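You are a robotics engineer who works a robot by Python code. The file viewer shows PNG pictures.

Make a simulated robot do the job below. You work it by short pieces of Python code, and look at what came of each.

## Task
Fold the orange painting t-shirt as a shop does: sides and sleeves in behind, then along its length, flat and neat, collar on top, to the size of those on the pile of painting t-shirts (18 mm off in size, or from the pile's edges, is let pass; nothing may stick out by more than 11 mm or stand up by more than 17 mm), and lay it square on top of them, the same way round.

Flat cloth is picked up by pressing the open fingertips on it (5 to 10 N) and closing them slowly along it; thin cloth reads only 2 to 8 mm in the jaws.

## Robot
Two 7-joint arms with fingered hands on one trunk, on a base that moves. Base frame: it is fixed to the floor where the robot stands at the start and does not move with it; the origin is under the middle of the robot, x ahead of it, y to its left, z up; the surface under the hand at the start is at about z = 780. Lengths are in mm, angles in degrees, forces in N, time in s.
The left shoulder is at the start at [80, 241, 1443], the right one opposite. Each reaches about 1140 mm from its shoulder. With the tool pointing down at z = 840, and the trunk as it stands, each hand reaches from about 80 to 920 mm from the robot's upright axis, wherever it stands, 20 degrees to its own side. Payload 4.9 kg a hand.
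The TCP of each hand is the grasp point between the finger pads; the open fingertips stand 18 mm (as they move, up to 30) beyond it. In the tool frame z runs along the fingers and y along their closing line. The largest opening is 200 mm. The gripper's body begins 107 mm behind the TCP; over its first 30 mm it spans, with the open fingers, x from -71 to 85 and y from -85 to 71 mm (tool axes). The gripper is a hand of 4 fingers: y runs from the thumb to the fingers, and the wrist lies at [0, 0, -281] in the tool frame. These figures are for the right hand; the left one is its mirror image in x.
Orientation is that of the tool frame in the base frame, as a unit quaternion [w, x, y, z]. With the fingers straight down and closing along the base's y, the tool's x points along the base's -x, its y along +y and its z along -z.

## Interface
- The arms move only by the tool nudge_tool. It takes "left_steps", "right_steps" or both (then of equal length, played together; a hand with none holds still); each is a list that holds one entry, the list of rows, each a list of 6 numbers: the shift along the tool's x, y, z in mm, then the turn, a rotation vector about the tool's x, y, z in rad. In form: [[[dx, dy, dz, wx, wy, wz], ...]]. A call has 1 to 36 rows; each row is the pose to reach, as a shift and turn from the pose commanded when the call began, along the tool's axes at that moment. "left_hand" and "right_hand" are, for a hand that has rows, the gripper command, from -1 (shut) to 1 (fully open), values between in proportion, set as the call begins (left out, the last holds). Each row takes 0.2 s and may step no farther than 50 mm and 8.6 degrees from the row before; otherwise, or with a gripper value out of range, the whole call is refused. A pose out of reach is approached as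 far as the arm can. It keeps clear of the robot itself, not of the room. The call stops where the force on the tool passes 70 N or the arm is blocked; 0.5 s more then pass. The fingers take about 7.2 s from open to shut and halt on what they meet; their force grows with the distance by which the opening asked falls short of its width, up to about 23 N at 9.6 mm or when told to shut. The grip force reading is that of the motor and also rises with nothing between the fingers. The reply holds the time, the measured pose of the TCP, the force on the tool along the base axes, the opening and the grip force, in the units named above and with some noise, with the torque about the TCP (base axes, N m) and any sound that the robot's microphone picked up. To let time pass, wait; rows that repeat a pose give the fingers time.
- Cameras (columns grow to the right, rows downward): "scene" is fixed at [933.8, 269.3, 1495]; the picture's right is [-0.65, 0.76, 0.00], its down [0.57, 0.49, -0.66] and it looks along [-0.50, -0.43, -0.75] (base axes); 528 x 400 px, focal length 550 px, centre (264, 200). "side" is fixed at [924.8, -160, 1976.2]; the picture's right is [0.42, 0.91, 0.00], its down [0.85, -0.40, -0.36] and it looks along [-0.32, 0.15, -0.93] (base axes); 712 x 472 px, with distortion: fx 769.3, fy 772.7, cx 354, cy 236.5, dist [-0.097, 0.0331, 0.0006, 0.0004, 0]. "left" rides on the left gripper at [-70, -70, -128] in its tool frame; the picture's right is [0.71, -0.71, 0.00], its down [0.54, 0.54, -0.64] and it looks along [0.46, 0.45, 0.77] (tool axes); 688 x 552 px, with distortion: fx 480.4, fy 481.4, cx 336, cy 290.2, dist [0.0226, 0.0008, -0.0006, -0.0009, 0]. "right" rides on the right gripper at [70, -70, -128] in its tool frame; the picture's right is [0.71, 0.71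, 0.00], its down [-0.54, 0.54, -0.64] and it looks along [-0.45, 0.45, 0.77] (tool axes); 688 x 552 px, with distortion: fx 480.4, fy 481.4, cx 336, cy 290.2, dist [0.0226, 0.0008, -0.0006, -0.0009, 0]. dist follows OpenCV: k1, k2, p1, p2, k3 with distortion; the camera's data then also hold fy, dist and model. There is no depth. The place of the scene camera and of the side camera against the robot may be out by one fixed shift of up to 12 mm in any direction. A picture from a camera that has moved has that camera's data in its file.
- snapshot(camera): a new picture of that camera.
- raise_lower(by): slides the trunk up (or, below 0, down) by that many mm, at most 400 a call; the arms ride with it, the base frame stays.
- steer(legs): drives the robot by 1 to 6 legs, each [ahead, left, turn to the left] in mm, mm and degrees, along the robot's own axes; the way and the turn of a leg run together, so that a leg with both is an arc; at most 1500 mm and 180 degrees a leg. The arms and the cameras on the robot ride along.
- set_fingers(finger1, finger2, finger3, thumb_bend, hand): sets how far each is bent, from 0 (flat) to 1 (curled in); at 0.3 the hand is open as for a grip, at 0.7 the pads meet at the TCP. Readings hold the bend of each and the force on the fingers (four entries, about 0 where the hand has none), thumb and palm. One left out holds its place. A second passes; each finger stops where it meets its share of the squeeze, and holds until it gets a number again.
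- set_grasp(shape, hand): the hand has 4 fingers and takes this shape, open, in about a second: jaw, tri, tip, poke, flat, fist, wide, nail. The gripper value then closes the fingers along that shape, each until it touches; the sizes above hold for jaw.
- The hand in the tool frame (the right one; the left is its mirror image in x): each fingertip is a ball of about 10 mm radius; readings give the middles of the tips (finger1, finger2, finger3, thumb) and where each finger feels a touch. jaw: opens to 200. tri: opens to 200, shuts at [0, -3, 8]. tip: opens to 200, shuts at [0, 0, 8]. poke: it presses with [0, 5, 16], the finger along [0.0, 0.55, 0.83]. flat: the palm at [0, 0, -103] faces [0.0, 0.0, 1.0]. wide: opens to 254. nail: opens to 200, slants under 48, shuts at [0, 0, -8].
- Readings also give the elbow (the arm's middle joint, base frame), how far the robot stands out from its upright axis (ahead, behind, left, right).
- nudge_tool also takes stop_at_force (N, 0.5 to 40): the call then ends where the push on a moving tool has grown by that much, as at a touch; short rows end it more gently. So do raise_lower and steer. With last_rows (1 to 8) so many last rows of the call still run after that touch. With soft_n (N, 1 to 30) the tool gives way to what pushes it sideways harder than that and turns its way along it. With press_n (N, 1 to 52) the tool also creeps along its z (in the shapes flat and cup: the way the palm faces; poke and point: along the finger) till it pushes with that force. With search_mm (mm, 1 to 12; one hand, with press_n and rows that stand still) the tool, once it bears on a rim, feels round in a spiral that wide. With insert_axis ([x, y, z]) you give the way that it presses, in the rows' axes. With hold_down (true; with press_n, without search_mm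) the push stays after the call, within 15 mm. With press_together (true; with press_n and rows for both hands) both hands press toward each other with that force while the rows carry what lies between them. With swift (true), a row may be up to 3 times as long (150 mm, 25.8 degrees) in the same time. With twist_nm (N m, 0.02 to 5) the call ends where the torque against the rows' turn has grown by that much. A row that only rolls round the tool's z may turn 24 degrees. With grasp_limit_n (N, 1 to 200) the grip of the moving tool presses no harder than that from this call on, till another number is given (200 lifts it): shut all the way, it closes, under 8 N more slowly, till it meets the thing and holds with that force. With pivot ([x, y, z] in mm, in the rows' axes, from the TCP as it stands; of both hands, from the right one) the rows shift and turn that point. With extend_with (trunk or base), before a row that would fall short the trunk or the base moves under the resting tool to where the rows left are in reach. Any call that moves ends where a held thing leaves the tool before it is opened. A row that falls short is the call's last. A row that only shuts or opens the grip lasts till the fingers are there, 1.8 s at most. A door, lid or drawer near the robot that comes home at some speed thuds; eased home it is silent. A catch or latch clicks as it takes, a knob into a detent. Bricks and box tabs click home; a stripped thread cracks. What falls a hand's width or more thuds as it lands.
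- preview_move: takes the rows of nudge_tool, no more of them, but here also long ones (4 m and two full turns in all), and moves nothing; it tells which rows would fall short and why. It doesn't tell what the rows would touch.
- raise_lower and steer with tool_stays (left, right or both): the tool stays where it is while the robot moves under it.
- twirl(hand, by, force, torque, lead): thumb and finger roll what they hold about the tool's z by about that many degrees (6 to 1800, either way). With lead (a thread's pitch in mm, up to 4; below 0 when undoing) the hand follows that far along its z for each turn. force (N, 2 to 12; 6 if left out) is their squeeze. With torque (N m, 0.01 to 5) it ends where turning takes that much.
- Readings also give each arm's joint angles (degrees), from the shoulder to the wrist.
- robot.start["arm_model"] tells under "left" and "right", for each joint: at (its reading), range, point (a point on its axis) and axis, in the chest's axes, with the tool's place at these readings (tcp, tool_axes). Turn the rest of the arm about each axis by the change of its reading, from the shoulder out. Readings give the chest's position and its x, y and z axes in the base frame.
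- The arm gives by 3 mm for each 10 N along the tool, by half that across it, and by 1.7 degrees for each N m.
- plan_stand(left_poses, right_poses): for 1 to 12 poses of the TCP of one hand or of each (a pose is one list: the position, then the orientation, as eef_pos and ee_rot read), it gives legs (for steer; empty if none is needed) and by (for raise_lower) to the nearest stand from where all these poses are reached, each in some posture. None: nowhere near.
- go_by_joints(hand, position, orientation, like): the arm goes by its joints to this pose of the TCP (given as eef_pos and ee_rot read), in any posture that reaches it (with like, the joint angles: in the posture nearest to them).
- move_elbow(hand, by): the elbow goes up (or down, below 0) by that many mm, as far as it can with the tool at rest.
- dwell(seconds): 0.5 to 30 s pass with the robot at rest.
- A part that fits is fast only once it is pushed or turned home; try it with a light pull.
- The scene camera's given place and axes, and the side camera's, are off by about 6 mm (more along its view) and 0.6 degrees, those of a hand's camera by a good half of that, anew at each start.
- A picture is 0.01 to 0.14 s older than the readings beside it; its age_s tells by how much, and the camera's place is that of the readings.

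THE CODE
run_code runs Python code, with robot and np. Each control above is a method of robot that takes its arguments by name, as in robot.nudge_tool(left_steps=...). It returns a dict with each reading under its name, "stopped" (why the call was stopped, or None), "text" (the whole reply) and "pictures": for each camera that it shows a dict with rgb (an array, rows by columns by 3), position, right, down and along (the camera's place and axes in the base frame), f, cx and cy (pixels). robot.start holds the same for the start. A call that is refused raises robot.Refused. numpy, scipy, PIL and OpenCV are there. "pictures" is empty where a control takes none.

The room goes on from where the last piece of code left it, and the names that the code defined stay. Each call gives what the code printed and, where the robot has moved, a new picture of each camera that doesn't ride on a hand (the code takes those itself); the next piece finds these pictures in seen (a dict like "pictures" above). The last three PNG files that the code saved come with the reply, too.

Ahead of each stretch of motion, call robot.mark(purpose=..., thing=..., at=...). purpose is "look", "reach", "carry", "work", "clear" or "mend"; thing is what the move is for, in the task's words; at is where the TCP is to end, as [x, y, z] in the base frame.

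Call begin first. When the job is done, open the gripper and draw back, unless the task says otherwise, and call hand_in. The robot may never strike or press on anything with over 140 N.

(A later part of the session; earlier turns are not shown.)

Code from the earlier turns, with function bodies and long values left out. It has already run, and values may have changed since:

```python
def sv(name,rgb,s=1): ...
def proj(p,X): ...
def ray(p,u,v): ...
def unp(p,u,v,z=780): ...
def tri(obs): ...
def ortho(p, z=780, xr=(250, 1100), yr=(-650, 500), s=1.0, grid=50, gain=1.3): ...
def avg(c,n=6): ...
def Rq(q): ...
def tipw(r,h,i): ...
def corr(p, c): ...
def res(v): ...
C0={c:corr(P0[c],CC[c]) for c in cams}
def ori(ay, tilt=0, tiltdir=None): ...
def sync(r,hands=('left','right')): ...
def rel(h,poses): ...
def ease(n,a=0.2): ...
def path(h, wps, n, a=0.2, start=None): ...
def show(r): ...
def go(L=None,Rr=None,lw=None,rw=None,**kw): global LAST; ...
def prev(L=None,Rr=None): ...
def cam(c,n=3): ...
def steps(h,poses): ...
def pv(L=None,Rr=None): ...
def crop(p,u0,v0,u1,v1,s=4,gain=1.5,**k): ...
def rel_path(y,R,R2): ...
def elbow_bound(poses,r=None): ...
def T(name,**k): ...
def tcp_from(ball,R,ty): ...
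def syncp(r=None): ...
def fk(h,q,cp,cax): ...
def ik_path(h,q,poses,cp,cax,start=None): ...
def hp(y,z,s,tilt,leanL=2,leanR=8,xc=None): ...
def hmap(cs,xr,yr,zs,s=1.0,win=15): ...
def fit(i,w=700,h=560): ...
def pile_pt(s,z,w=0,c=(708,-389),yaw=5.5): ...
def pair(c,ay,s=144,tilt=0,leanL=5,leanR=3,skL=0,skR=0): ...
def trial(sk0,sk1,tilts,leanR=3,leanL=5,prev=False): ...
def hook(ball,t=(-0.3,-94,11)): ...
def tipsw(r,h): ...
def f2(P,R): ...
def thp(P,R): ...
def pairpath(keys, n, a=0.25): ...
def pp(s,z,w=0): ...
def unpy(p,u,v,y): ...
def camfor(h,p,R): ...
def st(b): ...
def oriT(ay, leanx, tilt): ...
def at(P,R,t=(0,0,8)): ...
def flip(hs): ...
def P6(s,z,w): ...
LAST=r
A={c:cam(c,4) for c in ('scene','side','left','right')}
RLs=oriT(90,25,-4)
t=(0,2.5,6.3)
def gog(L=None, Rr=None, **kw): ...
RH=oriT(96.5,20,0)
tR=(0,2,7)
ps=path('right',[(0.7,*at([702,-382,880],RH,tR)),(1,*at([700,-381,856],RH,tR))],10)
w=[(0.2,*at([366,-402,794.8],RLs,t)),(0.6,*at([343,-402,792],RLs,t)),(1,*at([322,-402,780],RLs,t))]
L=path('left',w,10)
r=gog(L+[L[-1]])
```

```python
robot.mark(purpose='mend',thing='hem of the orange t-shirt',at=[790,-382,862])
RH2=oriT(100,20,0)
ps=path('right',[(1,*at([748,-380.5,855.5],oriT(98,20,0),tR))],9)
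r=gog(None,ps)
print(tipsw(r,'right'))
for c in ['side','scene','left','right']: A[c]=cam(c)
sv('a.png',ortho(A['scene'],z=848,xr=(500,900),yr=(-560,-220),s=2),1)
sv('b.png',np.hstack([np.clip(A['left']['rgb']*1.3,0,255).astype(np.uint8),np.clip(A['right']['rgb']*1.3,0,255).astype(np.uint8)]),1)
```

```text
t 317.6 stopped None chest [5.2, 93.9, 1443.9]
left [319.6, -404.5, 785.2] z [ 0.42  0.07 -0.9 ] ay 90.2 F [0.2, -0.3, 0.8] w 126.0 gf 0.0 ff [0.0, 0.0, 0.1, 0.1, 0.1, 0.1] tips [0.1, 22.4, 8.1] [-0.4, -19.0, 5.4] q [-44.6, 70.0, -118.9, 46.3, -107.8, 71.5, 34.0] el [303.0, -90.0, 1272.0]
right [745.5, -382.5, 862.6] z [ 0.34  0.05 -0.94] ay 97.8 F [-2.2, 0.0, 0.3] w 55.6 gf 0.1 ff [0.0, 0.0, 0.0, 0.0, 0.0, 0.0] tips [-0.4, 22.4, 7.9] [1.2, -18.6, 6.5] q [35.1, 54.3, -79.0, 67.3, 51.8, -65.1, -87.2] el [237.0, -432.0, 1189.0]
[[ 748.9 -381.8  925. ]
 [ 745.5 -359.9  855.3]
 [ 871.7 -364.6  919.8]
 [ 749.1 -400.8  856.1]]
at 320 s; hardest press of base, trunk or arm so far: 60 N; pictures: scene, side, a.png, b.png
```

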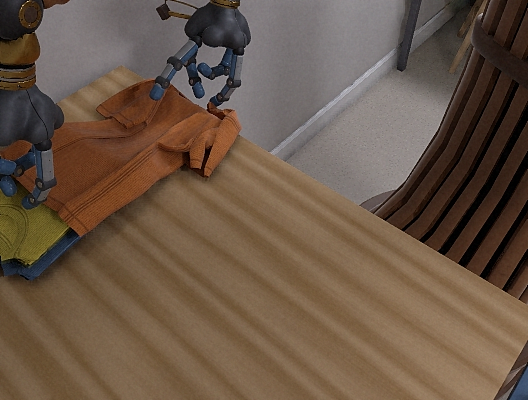

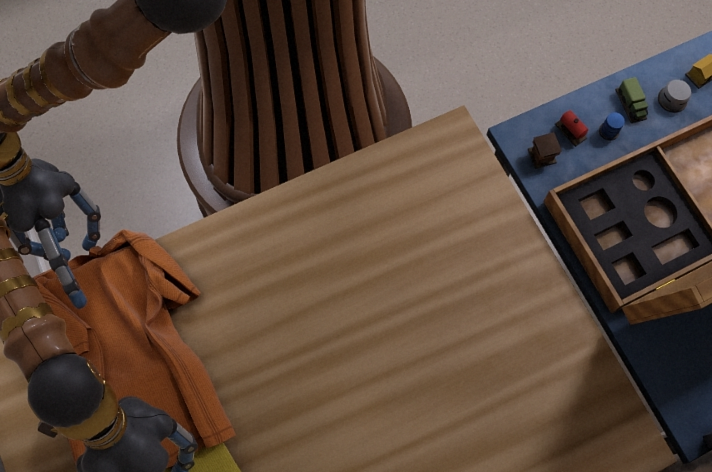

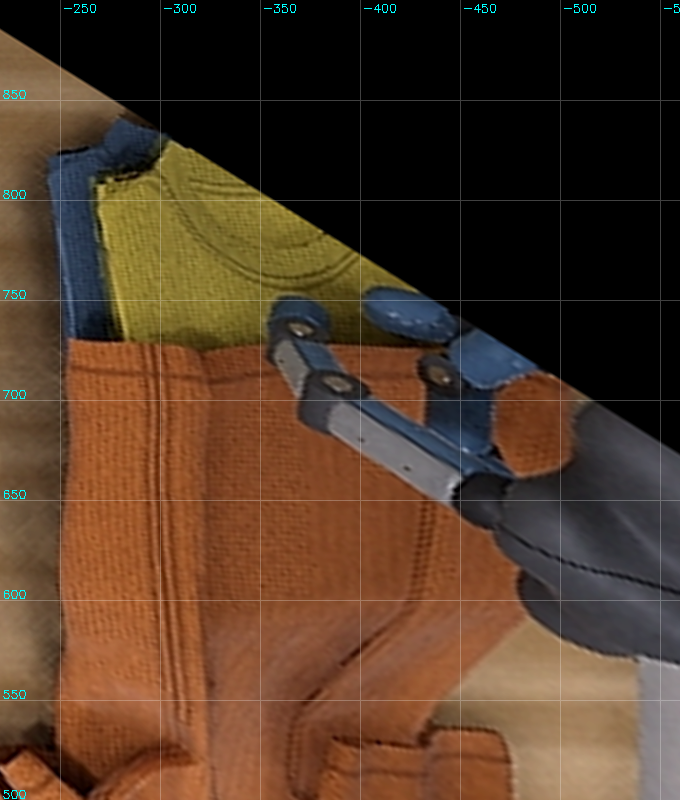

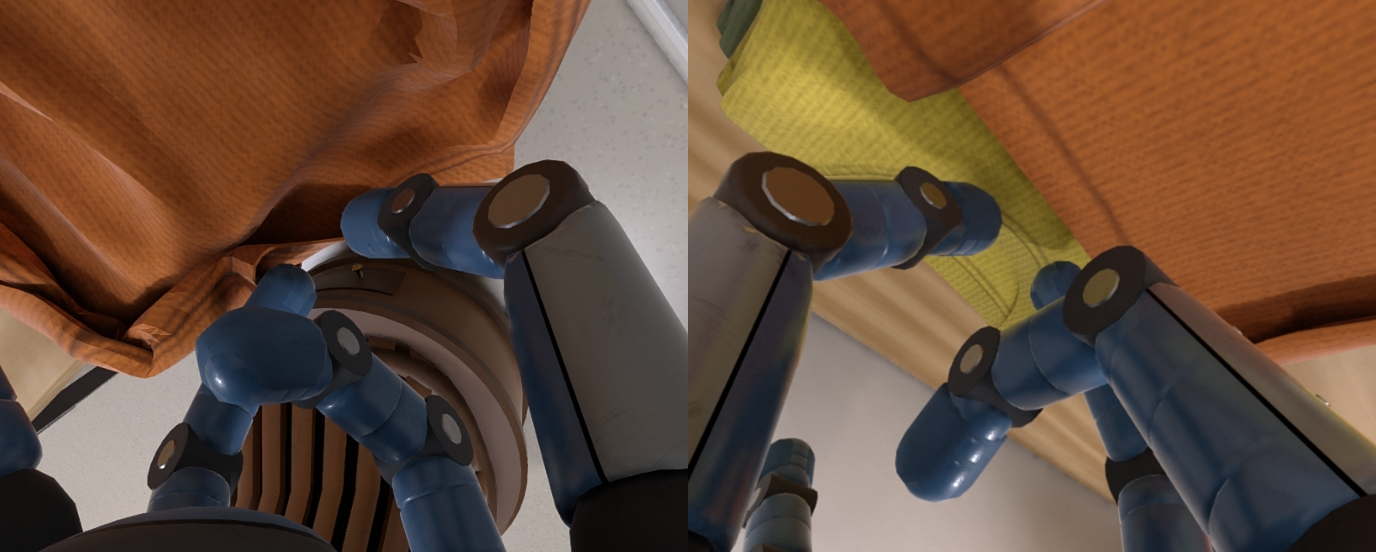

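```python
r=robot.set_fingers(finger2=0.61,thumb_bend=0.61,hand='right'); LAST=r
RH=oriT(94,20,-1)
ps=path('right',[(0.3,*at([742,-380,868],RH,tR)),(0.75,*at([702,-379,868],RH,tR)),(1,*at([698,-379,858],RH,tR))],8)
r=gog(None,ps+[ps[-1]]*2)
print(tipsw(r,'right'))
ps=path('right',[(1,*at([698,-379,851],RH,tR))],7,a=0.05)
r=gog(None,ps,stop_at_force=5)
r=robot.dwell(seconds=0.5); LAST=r; show(r)
print(tipsw(r,'right'))
```

```text
t 324.3 stopped None chest [4.8, 93.8, 1443.6]
left [319.5, -404.5, 785.2] z [ 0.42  0.07 -0.9 ] ay 90.2 F [-0.1, -0.1, 0.8] w 126.0 gf 0.1 ff [0.0, 0.1, 0.1, 0.1, 0.0, 0.0] tips [0.1, 22.4, 8.1] [-0.4, -19.0, 5.4] q [-44.5, 70.0, -118.9, 46.3, -107.8, 71.5, 34.0] el [303.0, -90.0, 1272.0]
right [695.3, -380.6, 864.6] z [ 0.34  0.04 -0.94] ay 93.9 F [-0.6, 2.0, 0.4] w 61.9 gf 0.0 ff [0.0, 0.1, 0.1, 0.0, 0.0, 0.1] tips [0.1, 31.9, 7.5] [0.3, -32.1, 8.5] q [43.4, 51.0, -82.2, 78.8, 47.8, -68.8, -80.2] el [187.0, -449.0, 1167.0]
[[ 699.  -381.4  927. ]
 [ 695.6 -348.5  858.2]
 [ 822.7 -372.4  921.5]
 [ 700.1 -412.3  855.9]]
t 326.2 stopped stopped in row 7 (right hand): the force on the tool changed by as much as was asked; the commanded pose now lies on the row's line, as far along as the tool got chest [4.6, 94.0, 1443.6]
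left [319.5, -404.4, 785.2] z [ 0.42  0.07 -0.9 ] ay 90.2 F [-0.1, -0.3, 0.8] w 126.0 gf 0.1 ff [0.1, 0.0, 0.0, 0.1, 0.0, 0.0] tips [0.1, 22.4, 8.1] [-0.4, -19.0, 5.4] q [-44.6, 70.0, -118.9, 46.3, -107.7, 71.5, 34.0] el [303.0, -90.0, 1272.0]
right [695.7, -381.3, 862.0] z [ 0.34  0.04 -0.94] ay 93.9 F [-1.5, 0.9, 2.7] w 61.2 gf 0.0 ff [0.0, 0.0, 0.0, 0.0, 0.1, 0.0] tips [-0.4, 33.7, 8.1] [0.1, -30.7, 7.4] q [43.3, 50.9, -82.2, 78.4, 47.7, -68.6, -80.4] el [188.0, -448.0, 1166.0]
t 326.7 stopped None chest [4.8, 93.9, 1443.6]
left [319.6, -404.5, 785.2] z [ 0.42  0.07 -0.9 ] ay 90.2 F [-0.1, -0.2, 0.7] w 126.0 gf 0.1 ff [0.0, 0.0, 0.1, 0.1, 0.0, 0.0] tips [0.1, 22.4, 8.1] [-0.4, -19.0, 5.4] q [-44.6, 70.0, -118.9, 46.3, -107.7, 71.5, 34.0] el [303.0, -90.0, 1272.0]
right [695.2, -381.0, 862.1] z [ 0.34  0.04 -0.94] ay 93.9 F [-0.1, 0.5, 2.3] w 61.6 gf 0.1 ff [0.0, 0.1, 0.1, 0.0, 0.1, 0.1] tips [-0.4, 33.7, 8.1] [0.1, -30.7, 7.4] q [43.4, 50.8, -82.2, 78.5, 47.6, -68.6, -80.4] el [187.0, -448.0, 1166.0]
[[ 698.7 -381.7  924.5]
 [ 696.  -347.   855.3]
 [ 822.4 -372.8  919.3]
 [ 699.7 -411.3  854.6]]
at 327 s; hardest press of base, trunk or arm so far: 60 N; pictures: scene, side
```

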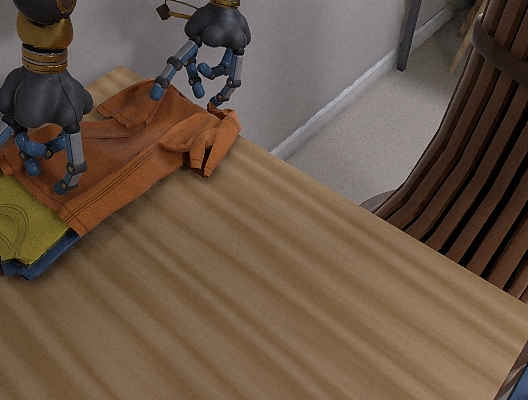

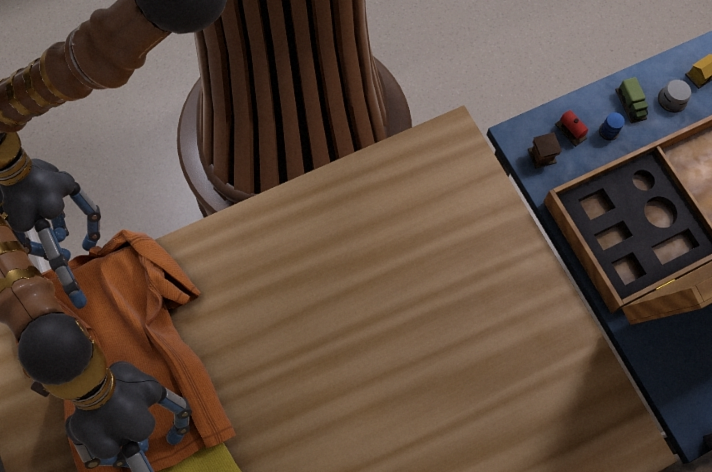

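```python
Y0=A['scene']
ps=path('right',[(0.3,*at([698,-379,853],RH,tR)),(1,*at([718,-378.5,853],RH,tR))],7)
r=gog(None,ps+[ps[-1]]*2)
print(tipsw(r,'right'))
for c in ['scene','right']: A[c]=cam(c)
sv('a.png',np.hstack([ortho(p_,z=848,xr=(500,900),yr=(-560,-220),s=1.6) for p_ in (Y0,A['scene'])]),1)
sv('b.png',np.clip(A['right']['rgb']*1.3,0,255).astype(np.uint8),1)
```

```text
t 328.9 stopped None chest [3.7, 94.5, 1443.7]
left [319.3, -404.3, 785.4] z [ 0.42  0.07 -0.9 ] ay 90.2 F [-0.2, -0.2, 0.7] w 126.0 gf 0.1 ff [0.0, 0.0, 0.0, 0.0, 0.1, 0.0] tips [0.1, 22.4, 8.1] [-0.4, -19.0, 5.4] q [-44.6, 70.0, -118.8, 46.1, -107.7, 71.5, 33.9] el [303.0, -90.0, 1272.0]
right [714.9, -380.7, 862.1] z [ 0.34  0.03 -0.94] ay 93.7 F [-5.4, 0.0, 8.7] w 62.6 gf 0.6 ff [0.0, 0.0, 0.0, 0.0, 0.6, 0.0] tips [-0.1, 31.9, 7.8] [-0.6, -31.5, 9.4] q [39.9, 51.9, -80.7, 74.4, 48.3, -67.5, -80.8] el [208.0, -441.0, 1173.0]
[[ 718.4 -381.   924.5]
 [ 715.6 -348.6  855.2]
 [ 842.2 -372.4  919.3]
 [ 720.7 -411.8  853.1]]
at 329 s; hardest press of base, trunk or arm so far: 60 N; pictures: scene, side, a.png, b.png
```

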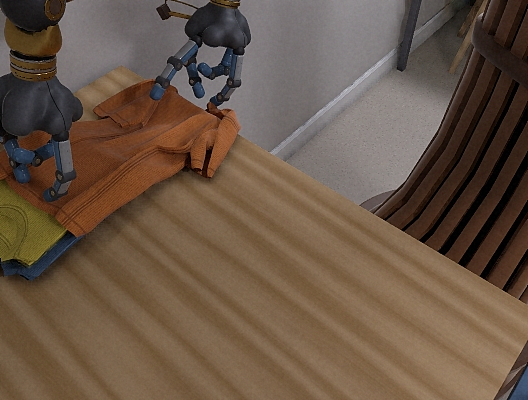

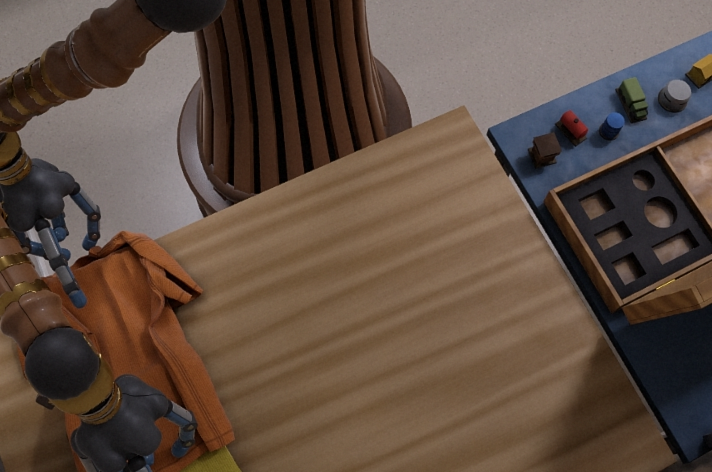

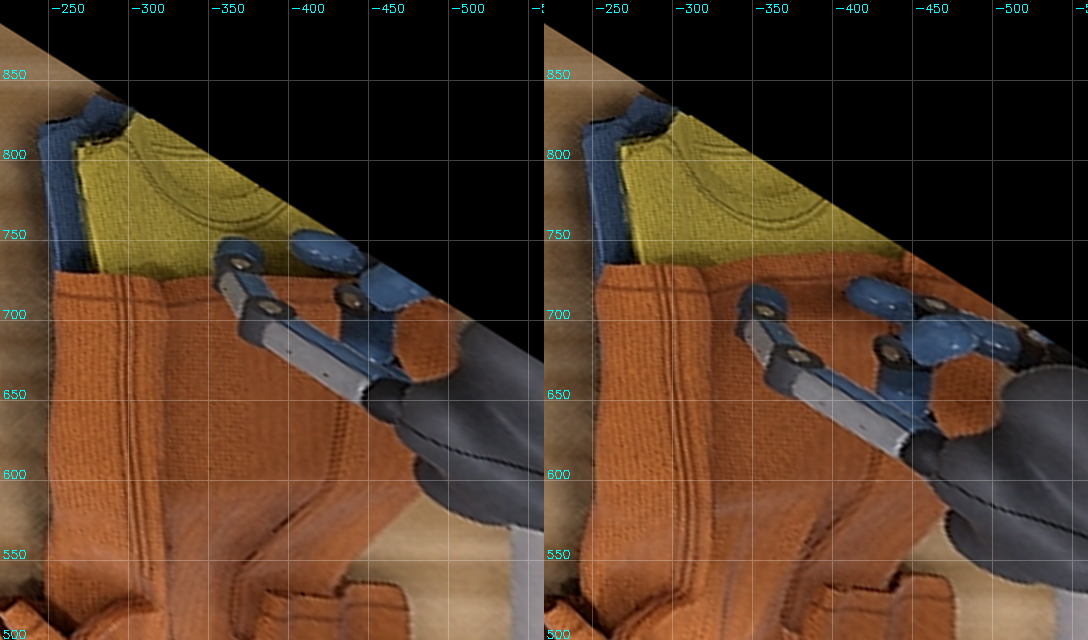

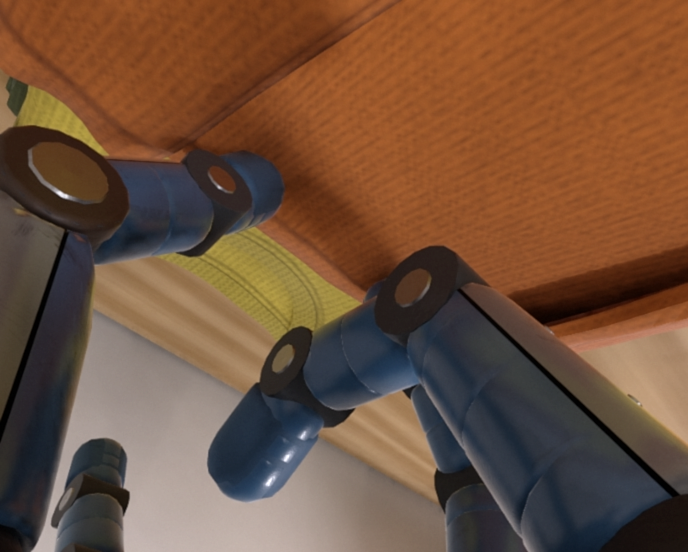

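```python
RH=oriT(94,20,0.8)
ps=path('right',[(0.2,*at([724,-378.5,853.6],RH,tR)),(1,*at([762,-377.5,853.6],RH,tR))],9)
r=gog(None,ps+[ps[-1]]*1)
print(tipsw(r,'right'))
for c in ['scene','right','left']: A[c]=cam(c)
sv('a.png',np.hstack([ortho(p_,z=848,xr=(500,900),yr=(-560,-220),s=1.6) for p_ in (Y0,A['scene'])]),1)
sv('b.png',np.hstack([np.clip(A['left']['rgb']*1.3,0,255).astype(np.uint8),np.clip(A['right']['rgb']*1.3,0,255).astype(np.uint8)]),1)
```

```text
t 331.1 stopped None chest [4.6, 94.4, 1443.6]
left [319.5, -404.3, 785.4] z [ 0.42  0.07 -0.9 ] ay 90.2 F [-0.2, -0.1, 0.7] w 126.0 gf 0.1 ff [0.1, 0.1, 0.0, 0.0, 0.1, 0.1] tips [0.1, 22.4, 8.1] [-0.4, -19.0, 5.4] q [-44.6, 70.0, -118.8, 46.2, -107.7, 71.5, 34.0] el [303.0, -90.0, 1272.0]
right [758.3, -379.3, 861.5] z [ 0.34  0.01 -0.94] ay 94.1 F [-3.0, -1.4, 3.6] w 61.9 gf 0.1 ff [0.0, 0.0, 0.0, 0.1, 0.0, 0.0] tips [1.6, 30.8, 7.8] [-0.6, -31.8, 7.9] q [32.3, 54.5, -77.9, 65.0, 49.7, -65.0, -82.7] el [251.0, -421.0, 1191.0]
[[ 761.9 -378.1  923.9]
 [ 757.3 -348.6  853.2]
 [ 885.6 -368.9  918.3]
 [ 763.8 -410.9  854.7]]
at 331 s; hardest press of base, trunk or arm so far: 60 N; pictures: scene, side, a.png, b.png
```

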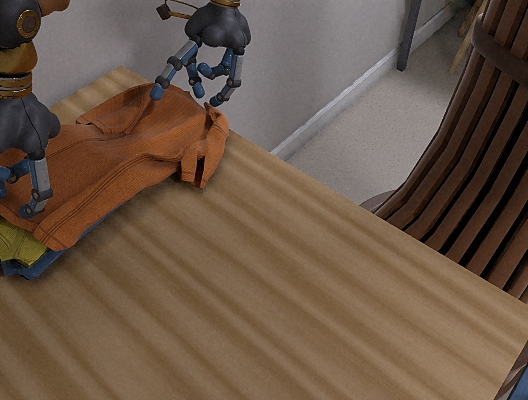

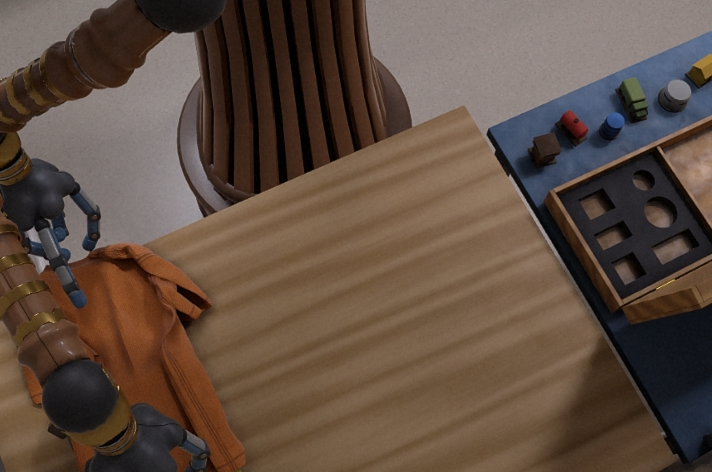

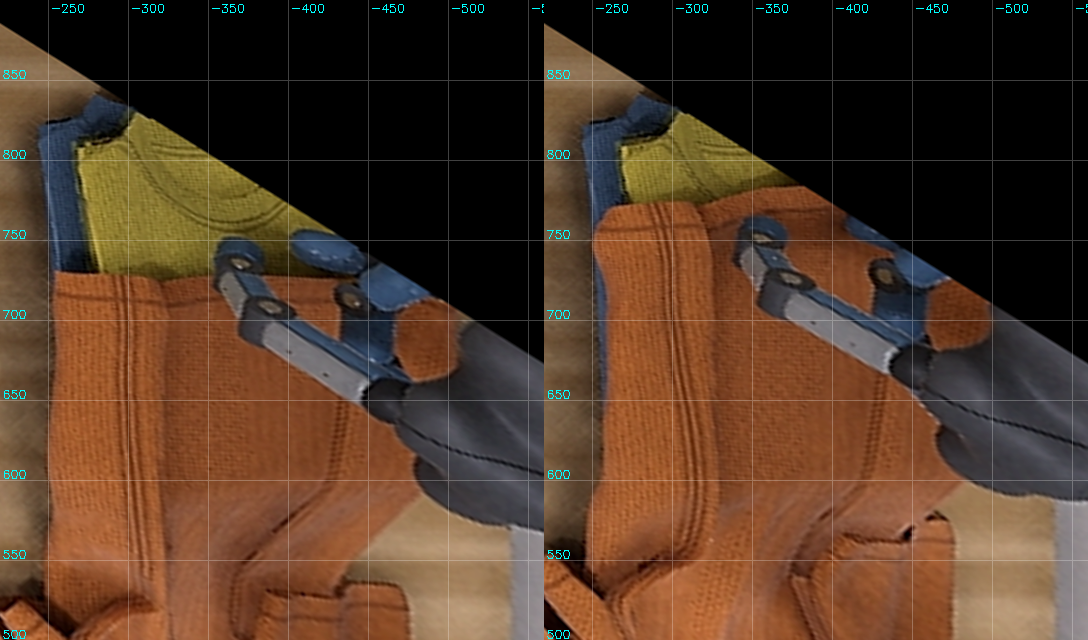

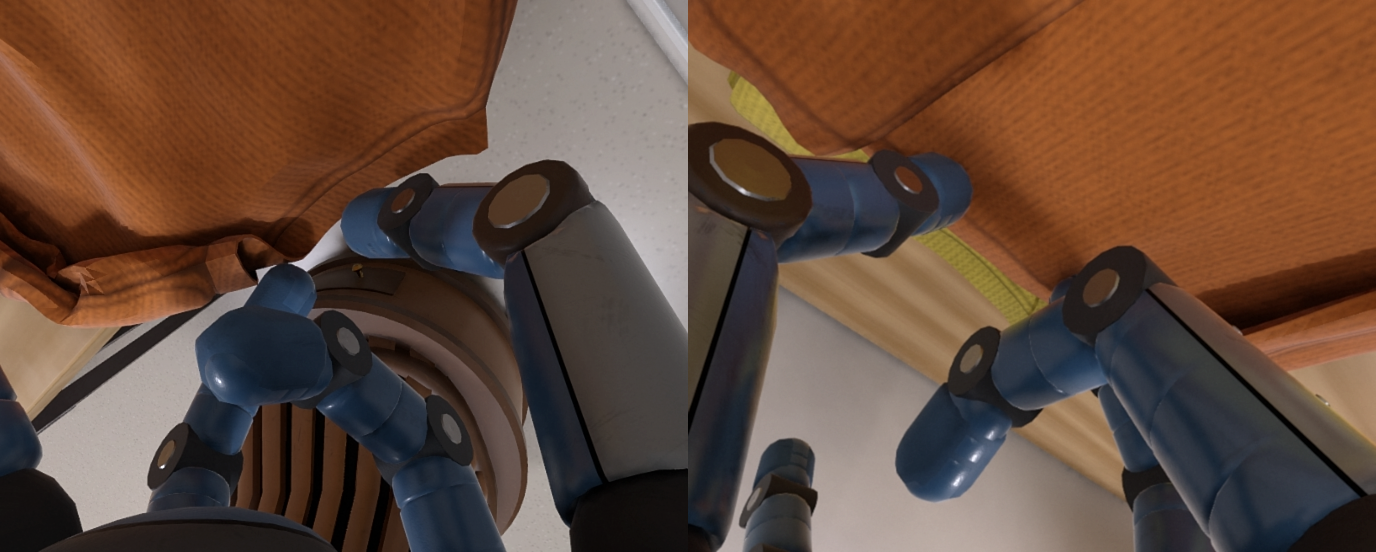

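```python
ps=path('right',[(1,*at([793,-378,853.6],RH,tR))],10)
Lp=path('left',[(0.4,*at([325,-385,850],RLs,t)),(1,*at([400,-300,905],oriT(90,20,0),t))],10)
r=gog(Lp+[Lp[-1]],ps+[ps[-1]]*1)
print(tipsw(r,'right'))
for c in ['scene','right','left','side']: A[c]=cam(c)
sv('a.png',np.hstack([ortho(A['scene'],z=848,xr=(500,900),yr=(-560,-220),s=1.6),ortho(A['side'],z=848,xr=(500,900),yr=(-560,-220),s=1.6)]),1)
sv('b.png',np.hstack([np.clip(A['left']['rgb']*1.3,0,255).astype(np.uint8),np.clip(A['right']['rgb']*1.3,0,255).astype(np.uint8)]),1)
sv('c.png',np.hstack([ortho(A[c],z=790,xr=(300,640),yr=(-580,-200),s=1.5) for c in ('scene','side','left')]),1)
```

```text
t 334.7 stopped None chest [4.7, 94.6, 1443.4]
left [321.9, -391.0, 845.3] z [ 0.42  0.06 -0.9 ] ay 90.2 F [0.1, 0.3, -0.7] w 126.0 gf 0.0 ff [0.1, 0.1, 0.1, 0.0, 0.1, 0.0] tips [0.1, 22.4, 8.1] [-0.4, -19.0, 5.4] q [-34.6, 54.2, -79.1, 60.8, -147.6, 95.3, 24.6] el [338.0, -24.0, 1189.0]
right [770.6, -379.1, 861.5] z [ 0.34  0.01 -0.94] ay 94.2 F [-5.0, -1.2, 3.1] w 61.6 gf 0.1 ff [0.0, 0.0, 0.0, 0.0, 0.0, 0.1] tips [1.6, 30.8, 7.8] [0.2, -30.8, 8.3] q [30.2, 55.3, -77.0, 62.0, 50.4, -64.1, -83.7] el [263.0, -414.0, 1197.0]
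[[ 774.1 -377.8  923.9]
 [ 769.5 -348.4  853.2]
 [ 897.7 -368.5  918.5]
 [ 775.5 -409.7  854. ]]
at 335 s; hardest press of base, trunk or arm so far: 60 N; pictures: scene, side, a.png, b.png, c.png
```

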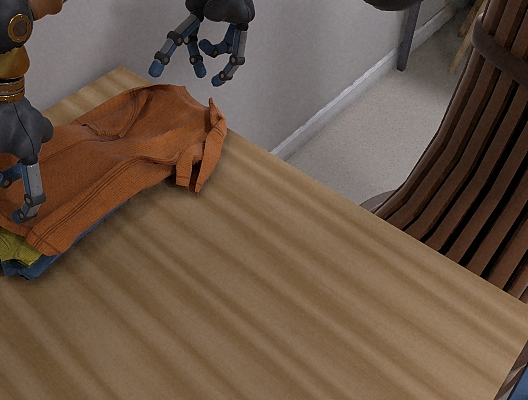

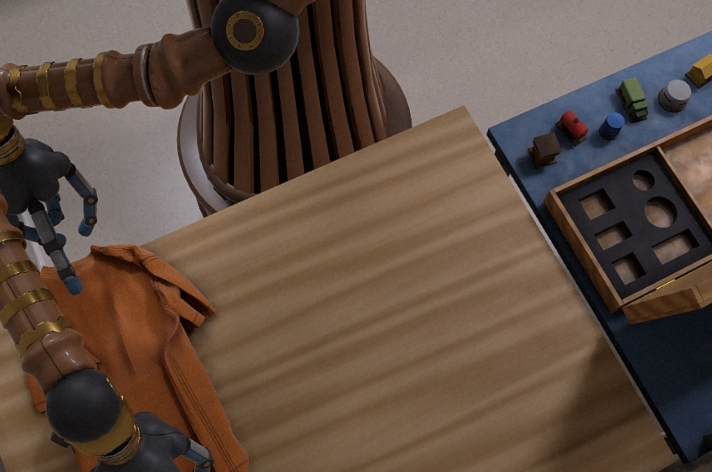

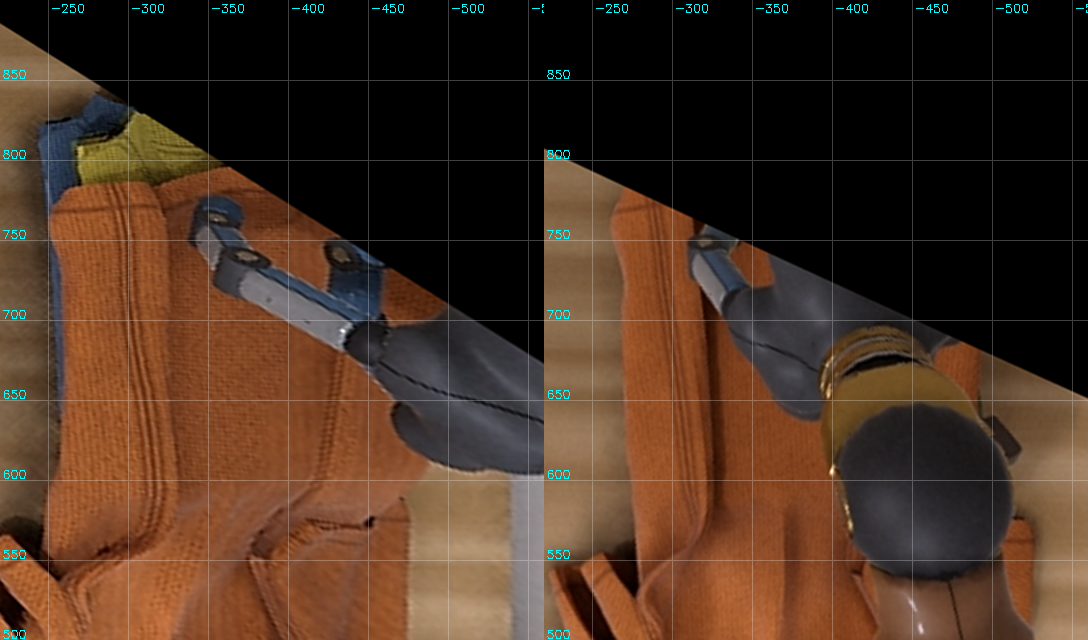

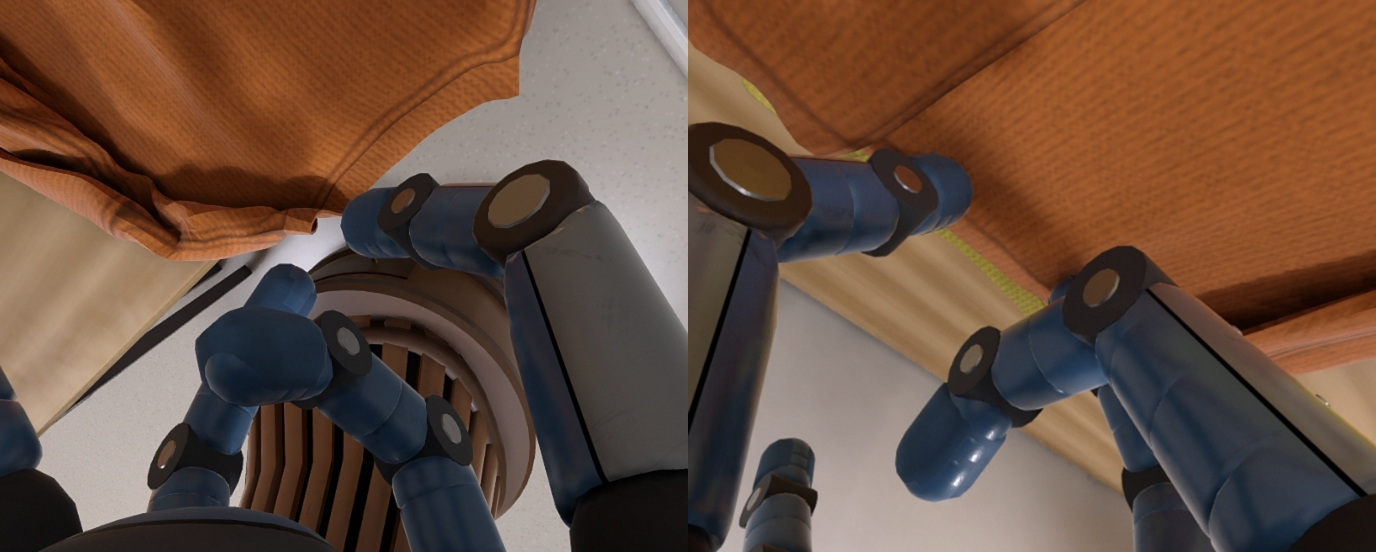

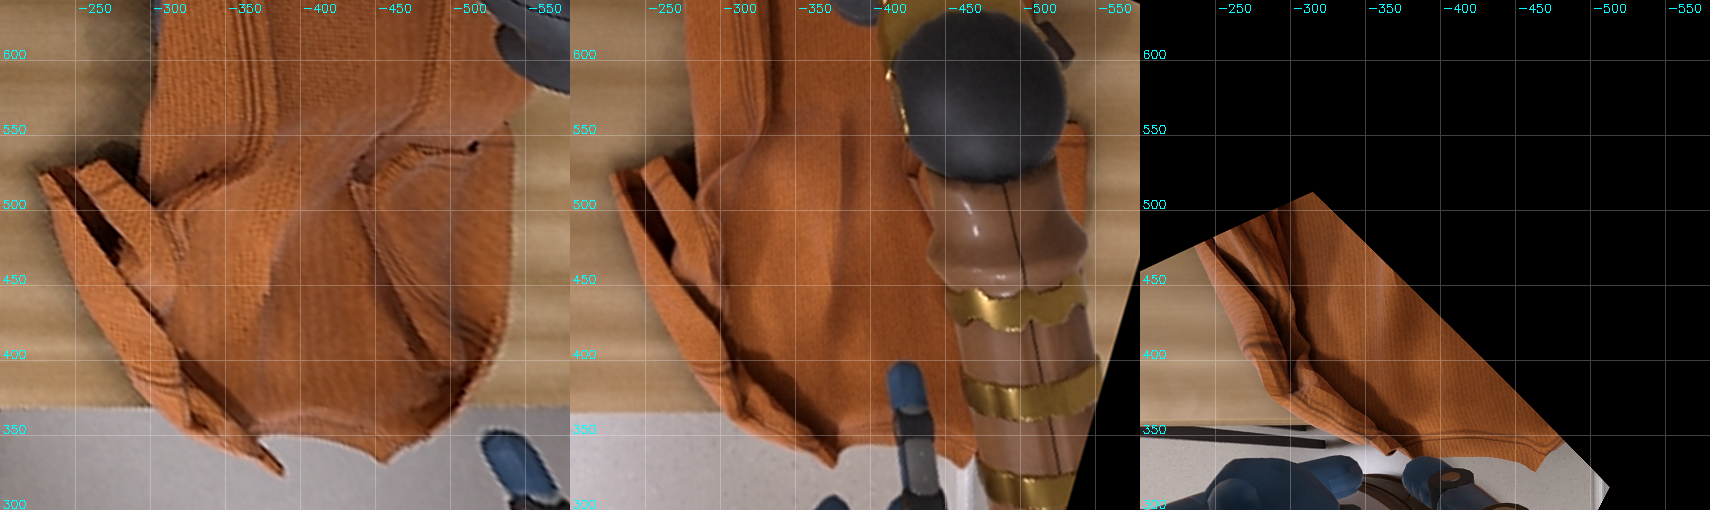

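```python
print(r['text'][:600]); print(r['text'][-900:])
sv('a.png',ortho(C0['side'],z=783,xr=(330,950),yr=(-560,450),s=1.3),1)
sv('b.png',crop(A['scene'],0,60,260,290,4,1.4),1)
```

```text
t: 334.7
left_eef_pos: [321.9, -391.0, 845.3]
left_ee_rot: [0.216, 0.006, 0.976, 0.034]
left_wrist_force: [0.1, 0.3, -0.7]
left_moment: [-0.07, -0.16, 0.16]
left_grip_width: 126.0
left_finger_force: 0.0
left_shape: fingers
left_bend: [0.1, 0.65, 1.0, 0.65]
left_finger forces: [0.1, 0.1, 0.1, 0.0, 0.1, 0.0]
left_fingertips: [[-139.6, -0.5, -10.1], [0.1, 22.4, 8.1], [-26.7, -0.1, -56.2], [-0.4, -19.0, 5.4]]
left_joint angles: [-34.6, 54.2, -79.1, 60.8, -147.6, 95.3, 24.6]
left_elbow: [338.0, -24.0, 1189.0]
left hand out of reach, approached as far as the arm can: row 4 (row 4: the arm would meet
rot: [0.174, -0.037, 0.984, 0.0]
right_wrist_force: [-5.0, -1.2, 3.1]
right_moment: [0.36, -0.5, 0.22]
right_grip_width: 61.6
right_finger_force: 0.1
right_shape: fingers
right_bend: [1.0, 0.62, 0.04, 0.61]
right_finger forces: [0.0, 0.0, 0.0, 0.0, 0.0, 0.1]
right_fingertips: [[-24.7, 0.2, -57.4], [1.6, 30.8, 7.8], [-139.4, 0.6, -9.9], [0.2, -30.8, 8.3]]
right_joint angles: [30.2, 55.3, -77.0, 62.0, 50.4, -64.1, -83.7]
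right_elbow: [263.0, -414.0, 1197.0]
left joints allow a turn about the tool's z of: [60.0, -150.0]
right joints allow a turn about the tool's z of: [0.0, -90.0]
trunk travel left (down, up): [-462.0, 378.0]
robot x, y, heading: [4.3, 101.5, -20.3]
stands out: [1020.0, 300.0, 350.0, 490.0]
chest position: [4.7, 94.6, 1443.4]
chest axes: [[0.94, -0.3412, -0.0041], [0.3412, 0.94, 0.0024], [0.003, -0.0037, 1.0]]
hardest press of base, trunk or arm so far: 60 N
stops so far: 1
at 335 s; hardest press of base, trunk or arm so far: 60 N; pictures: a.png, b.png
```

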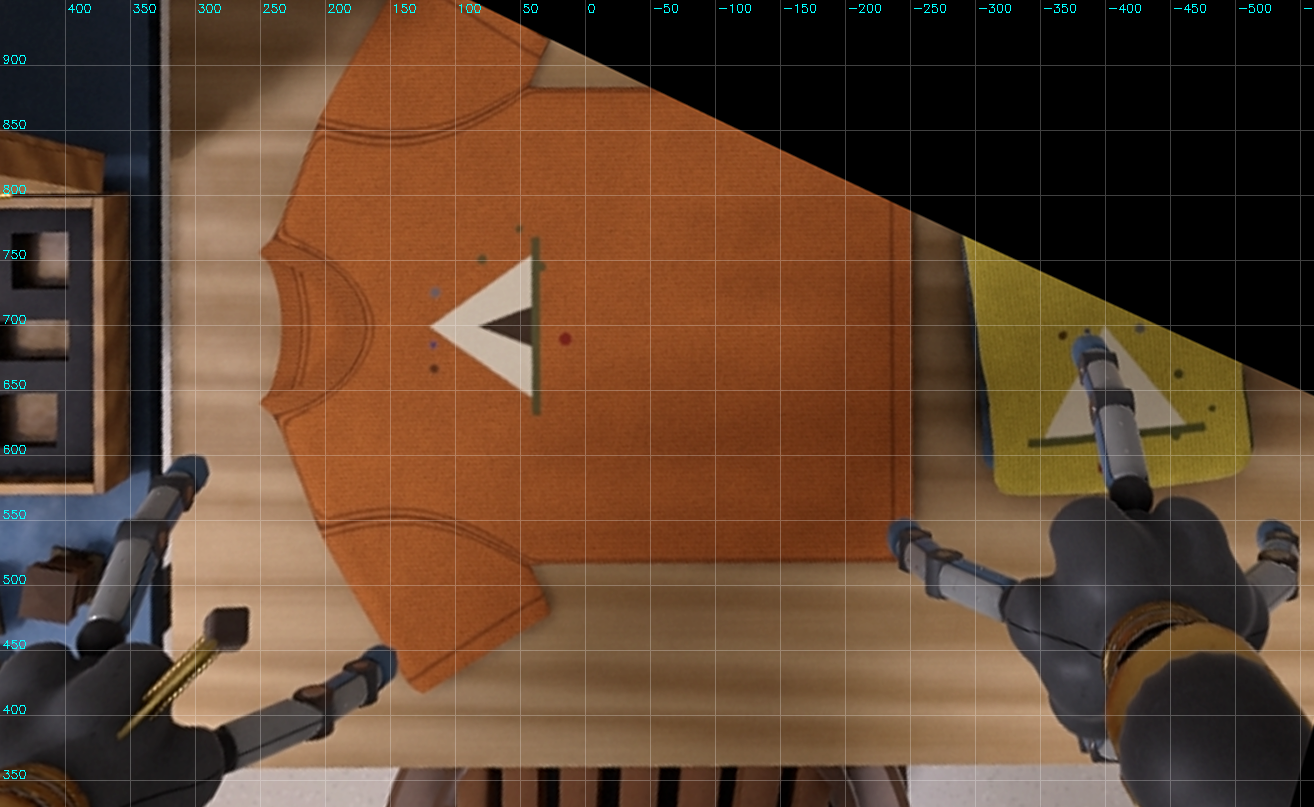

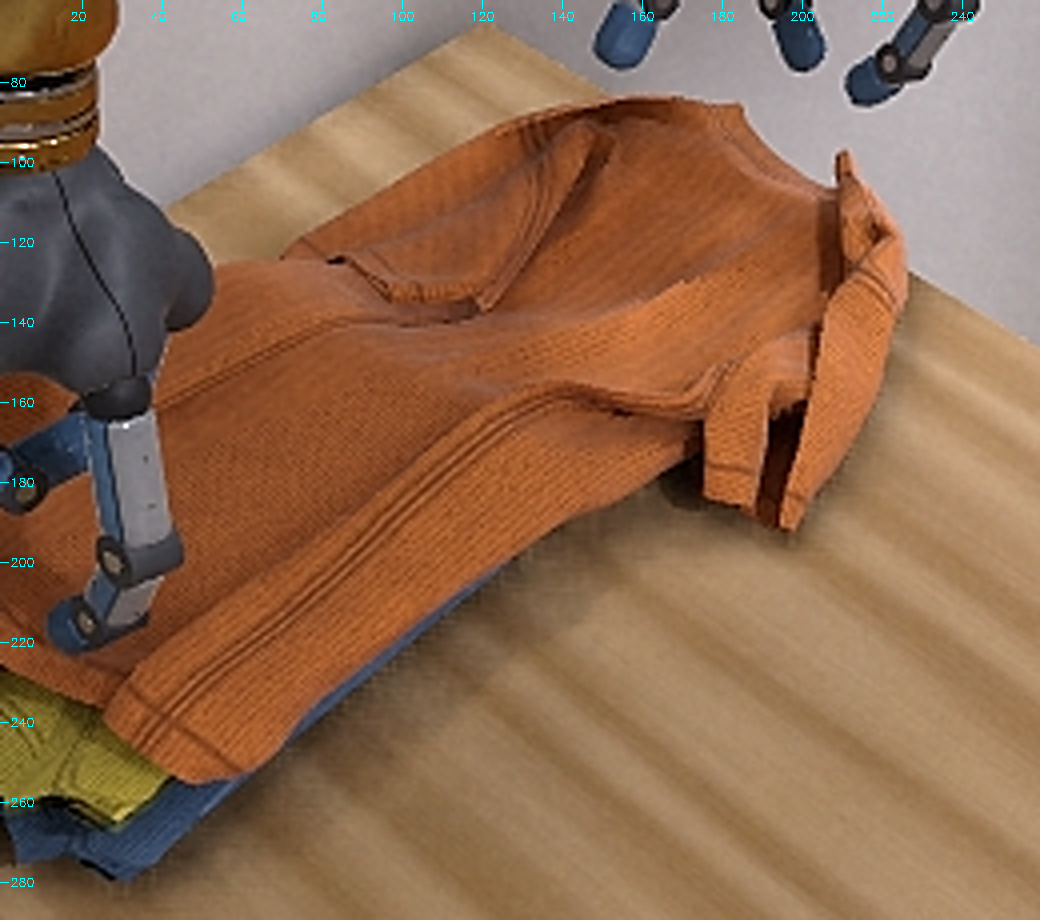

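```python
print([l for l in r['text'].split('\n') if 'reach' in l or 'meet' in l])
sv('a.png',crop(A['side'],100,230,250,400,6,1.6,step=10),1)
sv('b.png',crop(A['scene'],150,90,250,210,8,1.6,step=10),1)
```

```text
['left hand out of reach, approached as far as the arm can: row 4 (row 4: the arm would meet the other arm; short by 8.0 mm and 0.0 degrees)']
at 335 s; hardest press of base, trunk or arm so far: 60 N; pictures: a.png, b.png
```

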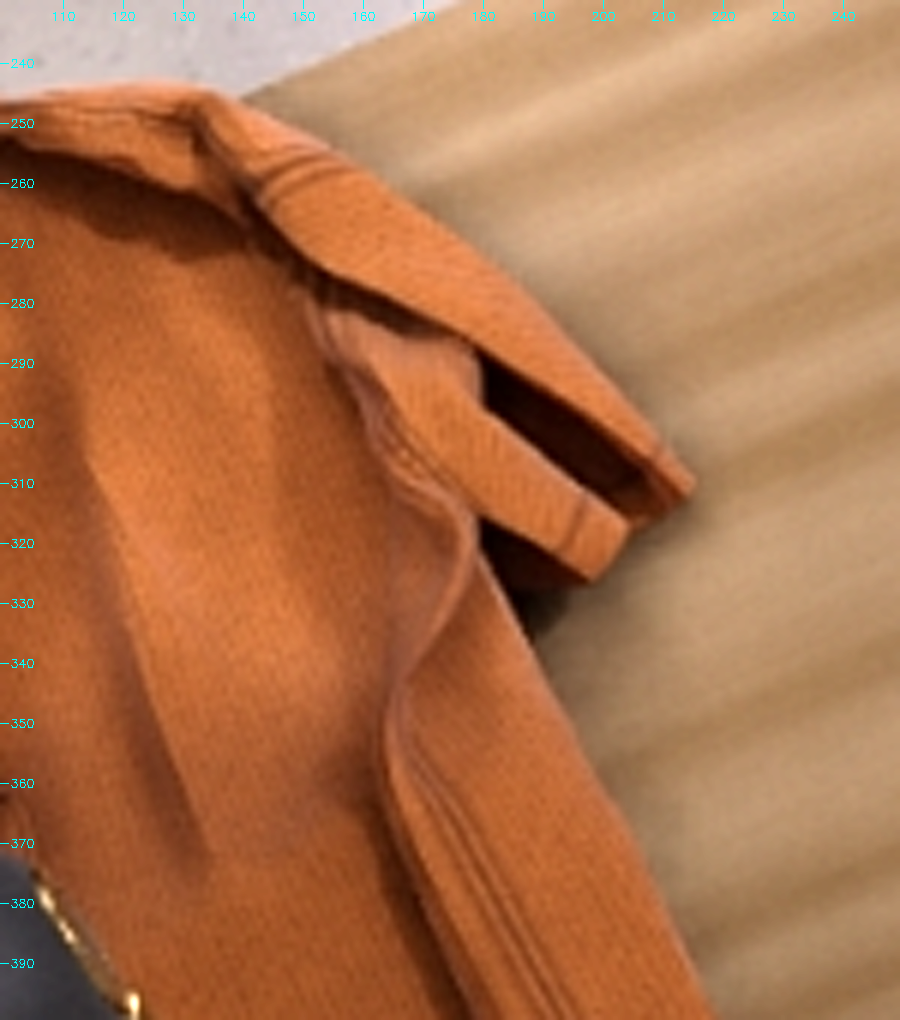

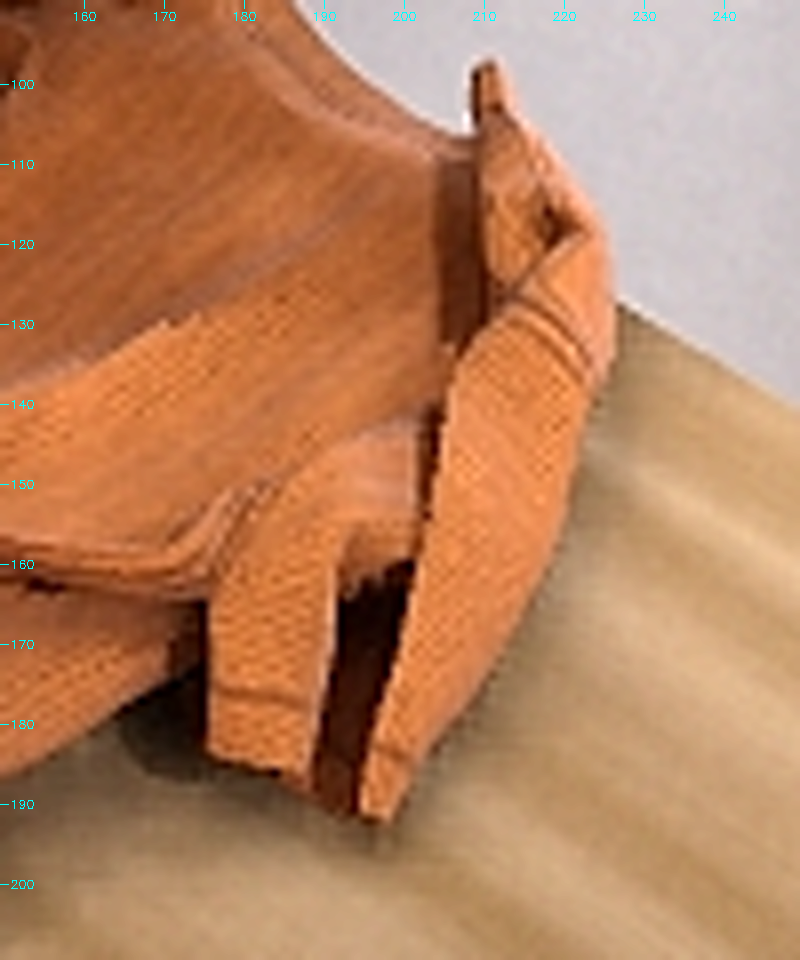

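```python
sync(r,('left',))
T('cuff outer',side=(214.5,310.5),scene=(198,192))
T('cuff inner a',side=(204,317),scene=(188,186))
T('cuff inner b',side=(198.5,326),scene=(175.5,184.5))
T('seam top',side=(143,262),scene=(212,128))
T('collar tip L',side=(91,247),scene=(210,97))
RC=oriT(112,20,0)
Lp=path('left',[(0.35,*at([365,-335,865],oriT(96,24,-3),t)),(1,*at([497,-240,865],RC,t))],12)
ps=path('right',[(1,*at([793,-378,853.6],RH,tR))],7); ps=ps+[ps[-1]]*5
print(pv(Lp,ps))
```

```text
cuff outer [ 521.3 -227.6  786.8] [[-0.0, -0.4], [-0.3, 0.2]]
cuff inner a [ 525.9 -246.7  792.4] [[-0.0, -0.4], [-0.3, 0.2]]
cuff inner b [ 539.8 -260.   799.6] [[0.1, 0.6], [0.5, -0.3]]
seam top [ 405.3 -302.4  812.4] [[0.0, 0.3], [0.2, -0.1]]
collar tip L [ 340.1 -372.7  808.1] [[0.0, -0.4], [-0.3, 0.2]]
left hand would fall short: row 2, 3, 4, 5 (row 2: the arm would meet the other arm; short by 16.0 mm and 1.0 degrees; another posture of the arm reac
at 335 s; hardest press of base, trunk or arm so far: 60 N; pictures: scene, side
```

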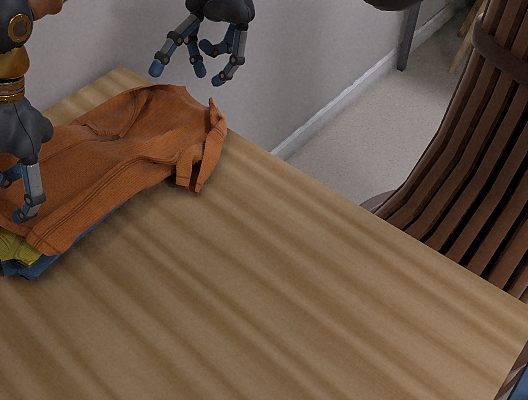

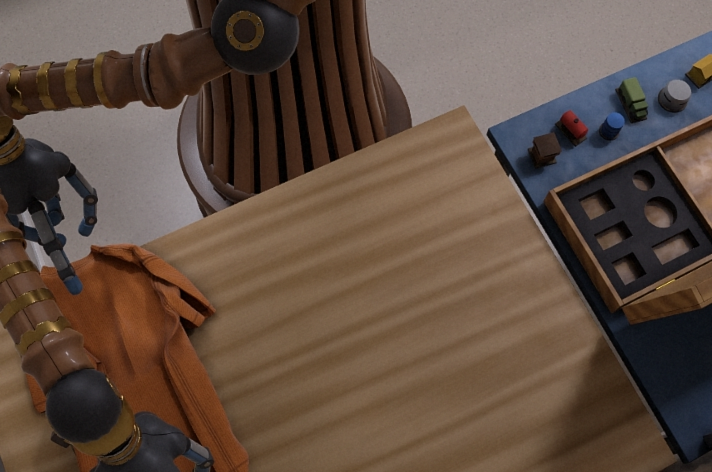

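```python
for mid in [((322,-310,832),oriT(94,25,4)),((315,-300,835),oriT(94,27,8)),((325,-290,830),oriT(94,25,0))]:
    Lp=path('left',[(0.4,*at(mid[0],mid[1],t)),(1,*at([497,-240,865],RC,t))],13)
    ps=path('right',[(1,*at([793,-378,853.6],RH,tR))],7); ps=ps+[ps[-1]]*6
    print(pv(Lp,ps))
```

```text
every row is in reach
every row is in reach
every row is in reach
at 335 s; hardest press of base, trunk or arm so far: 60 N; pictures: scene, side
```

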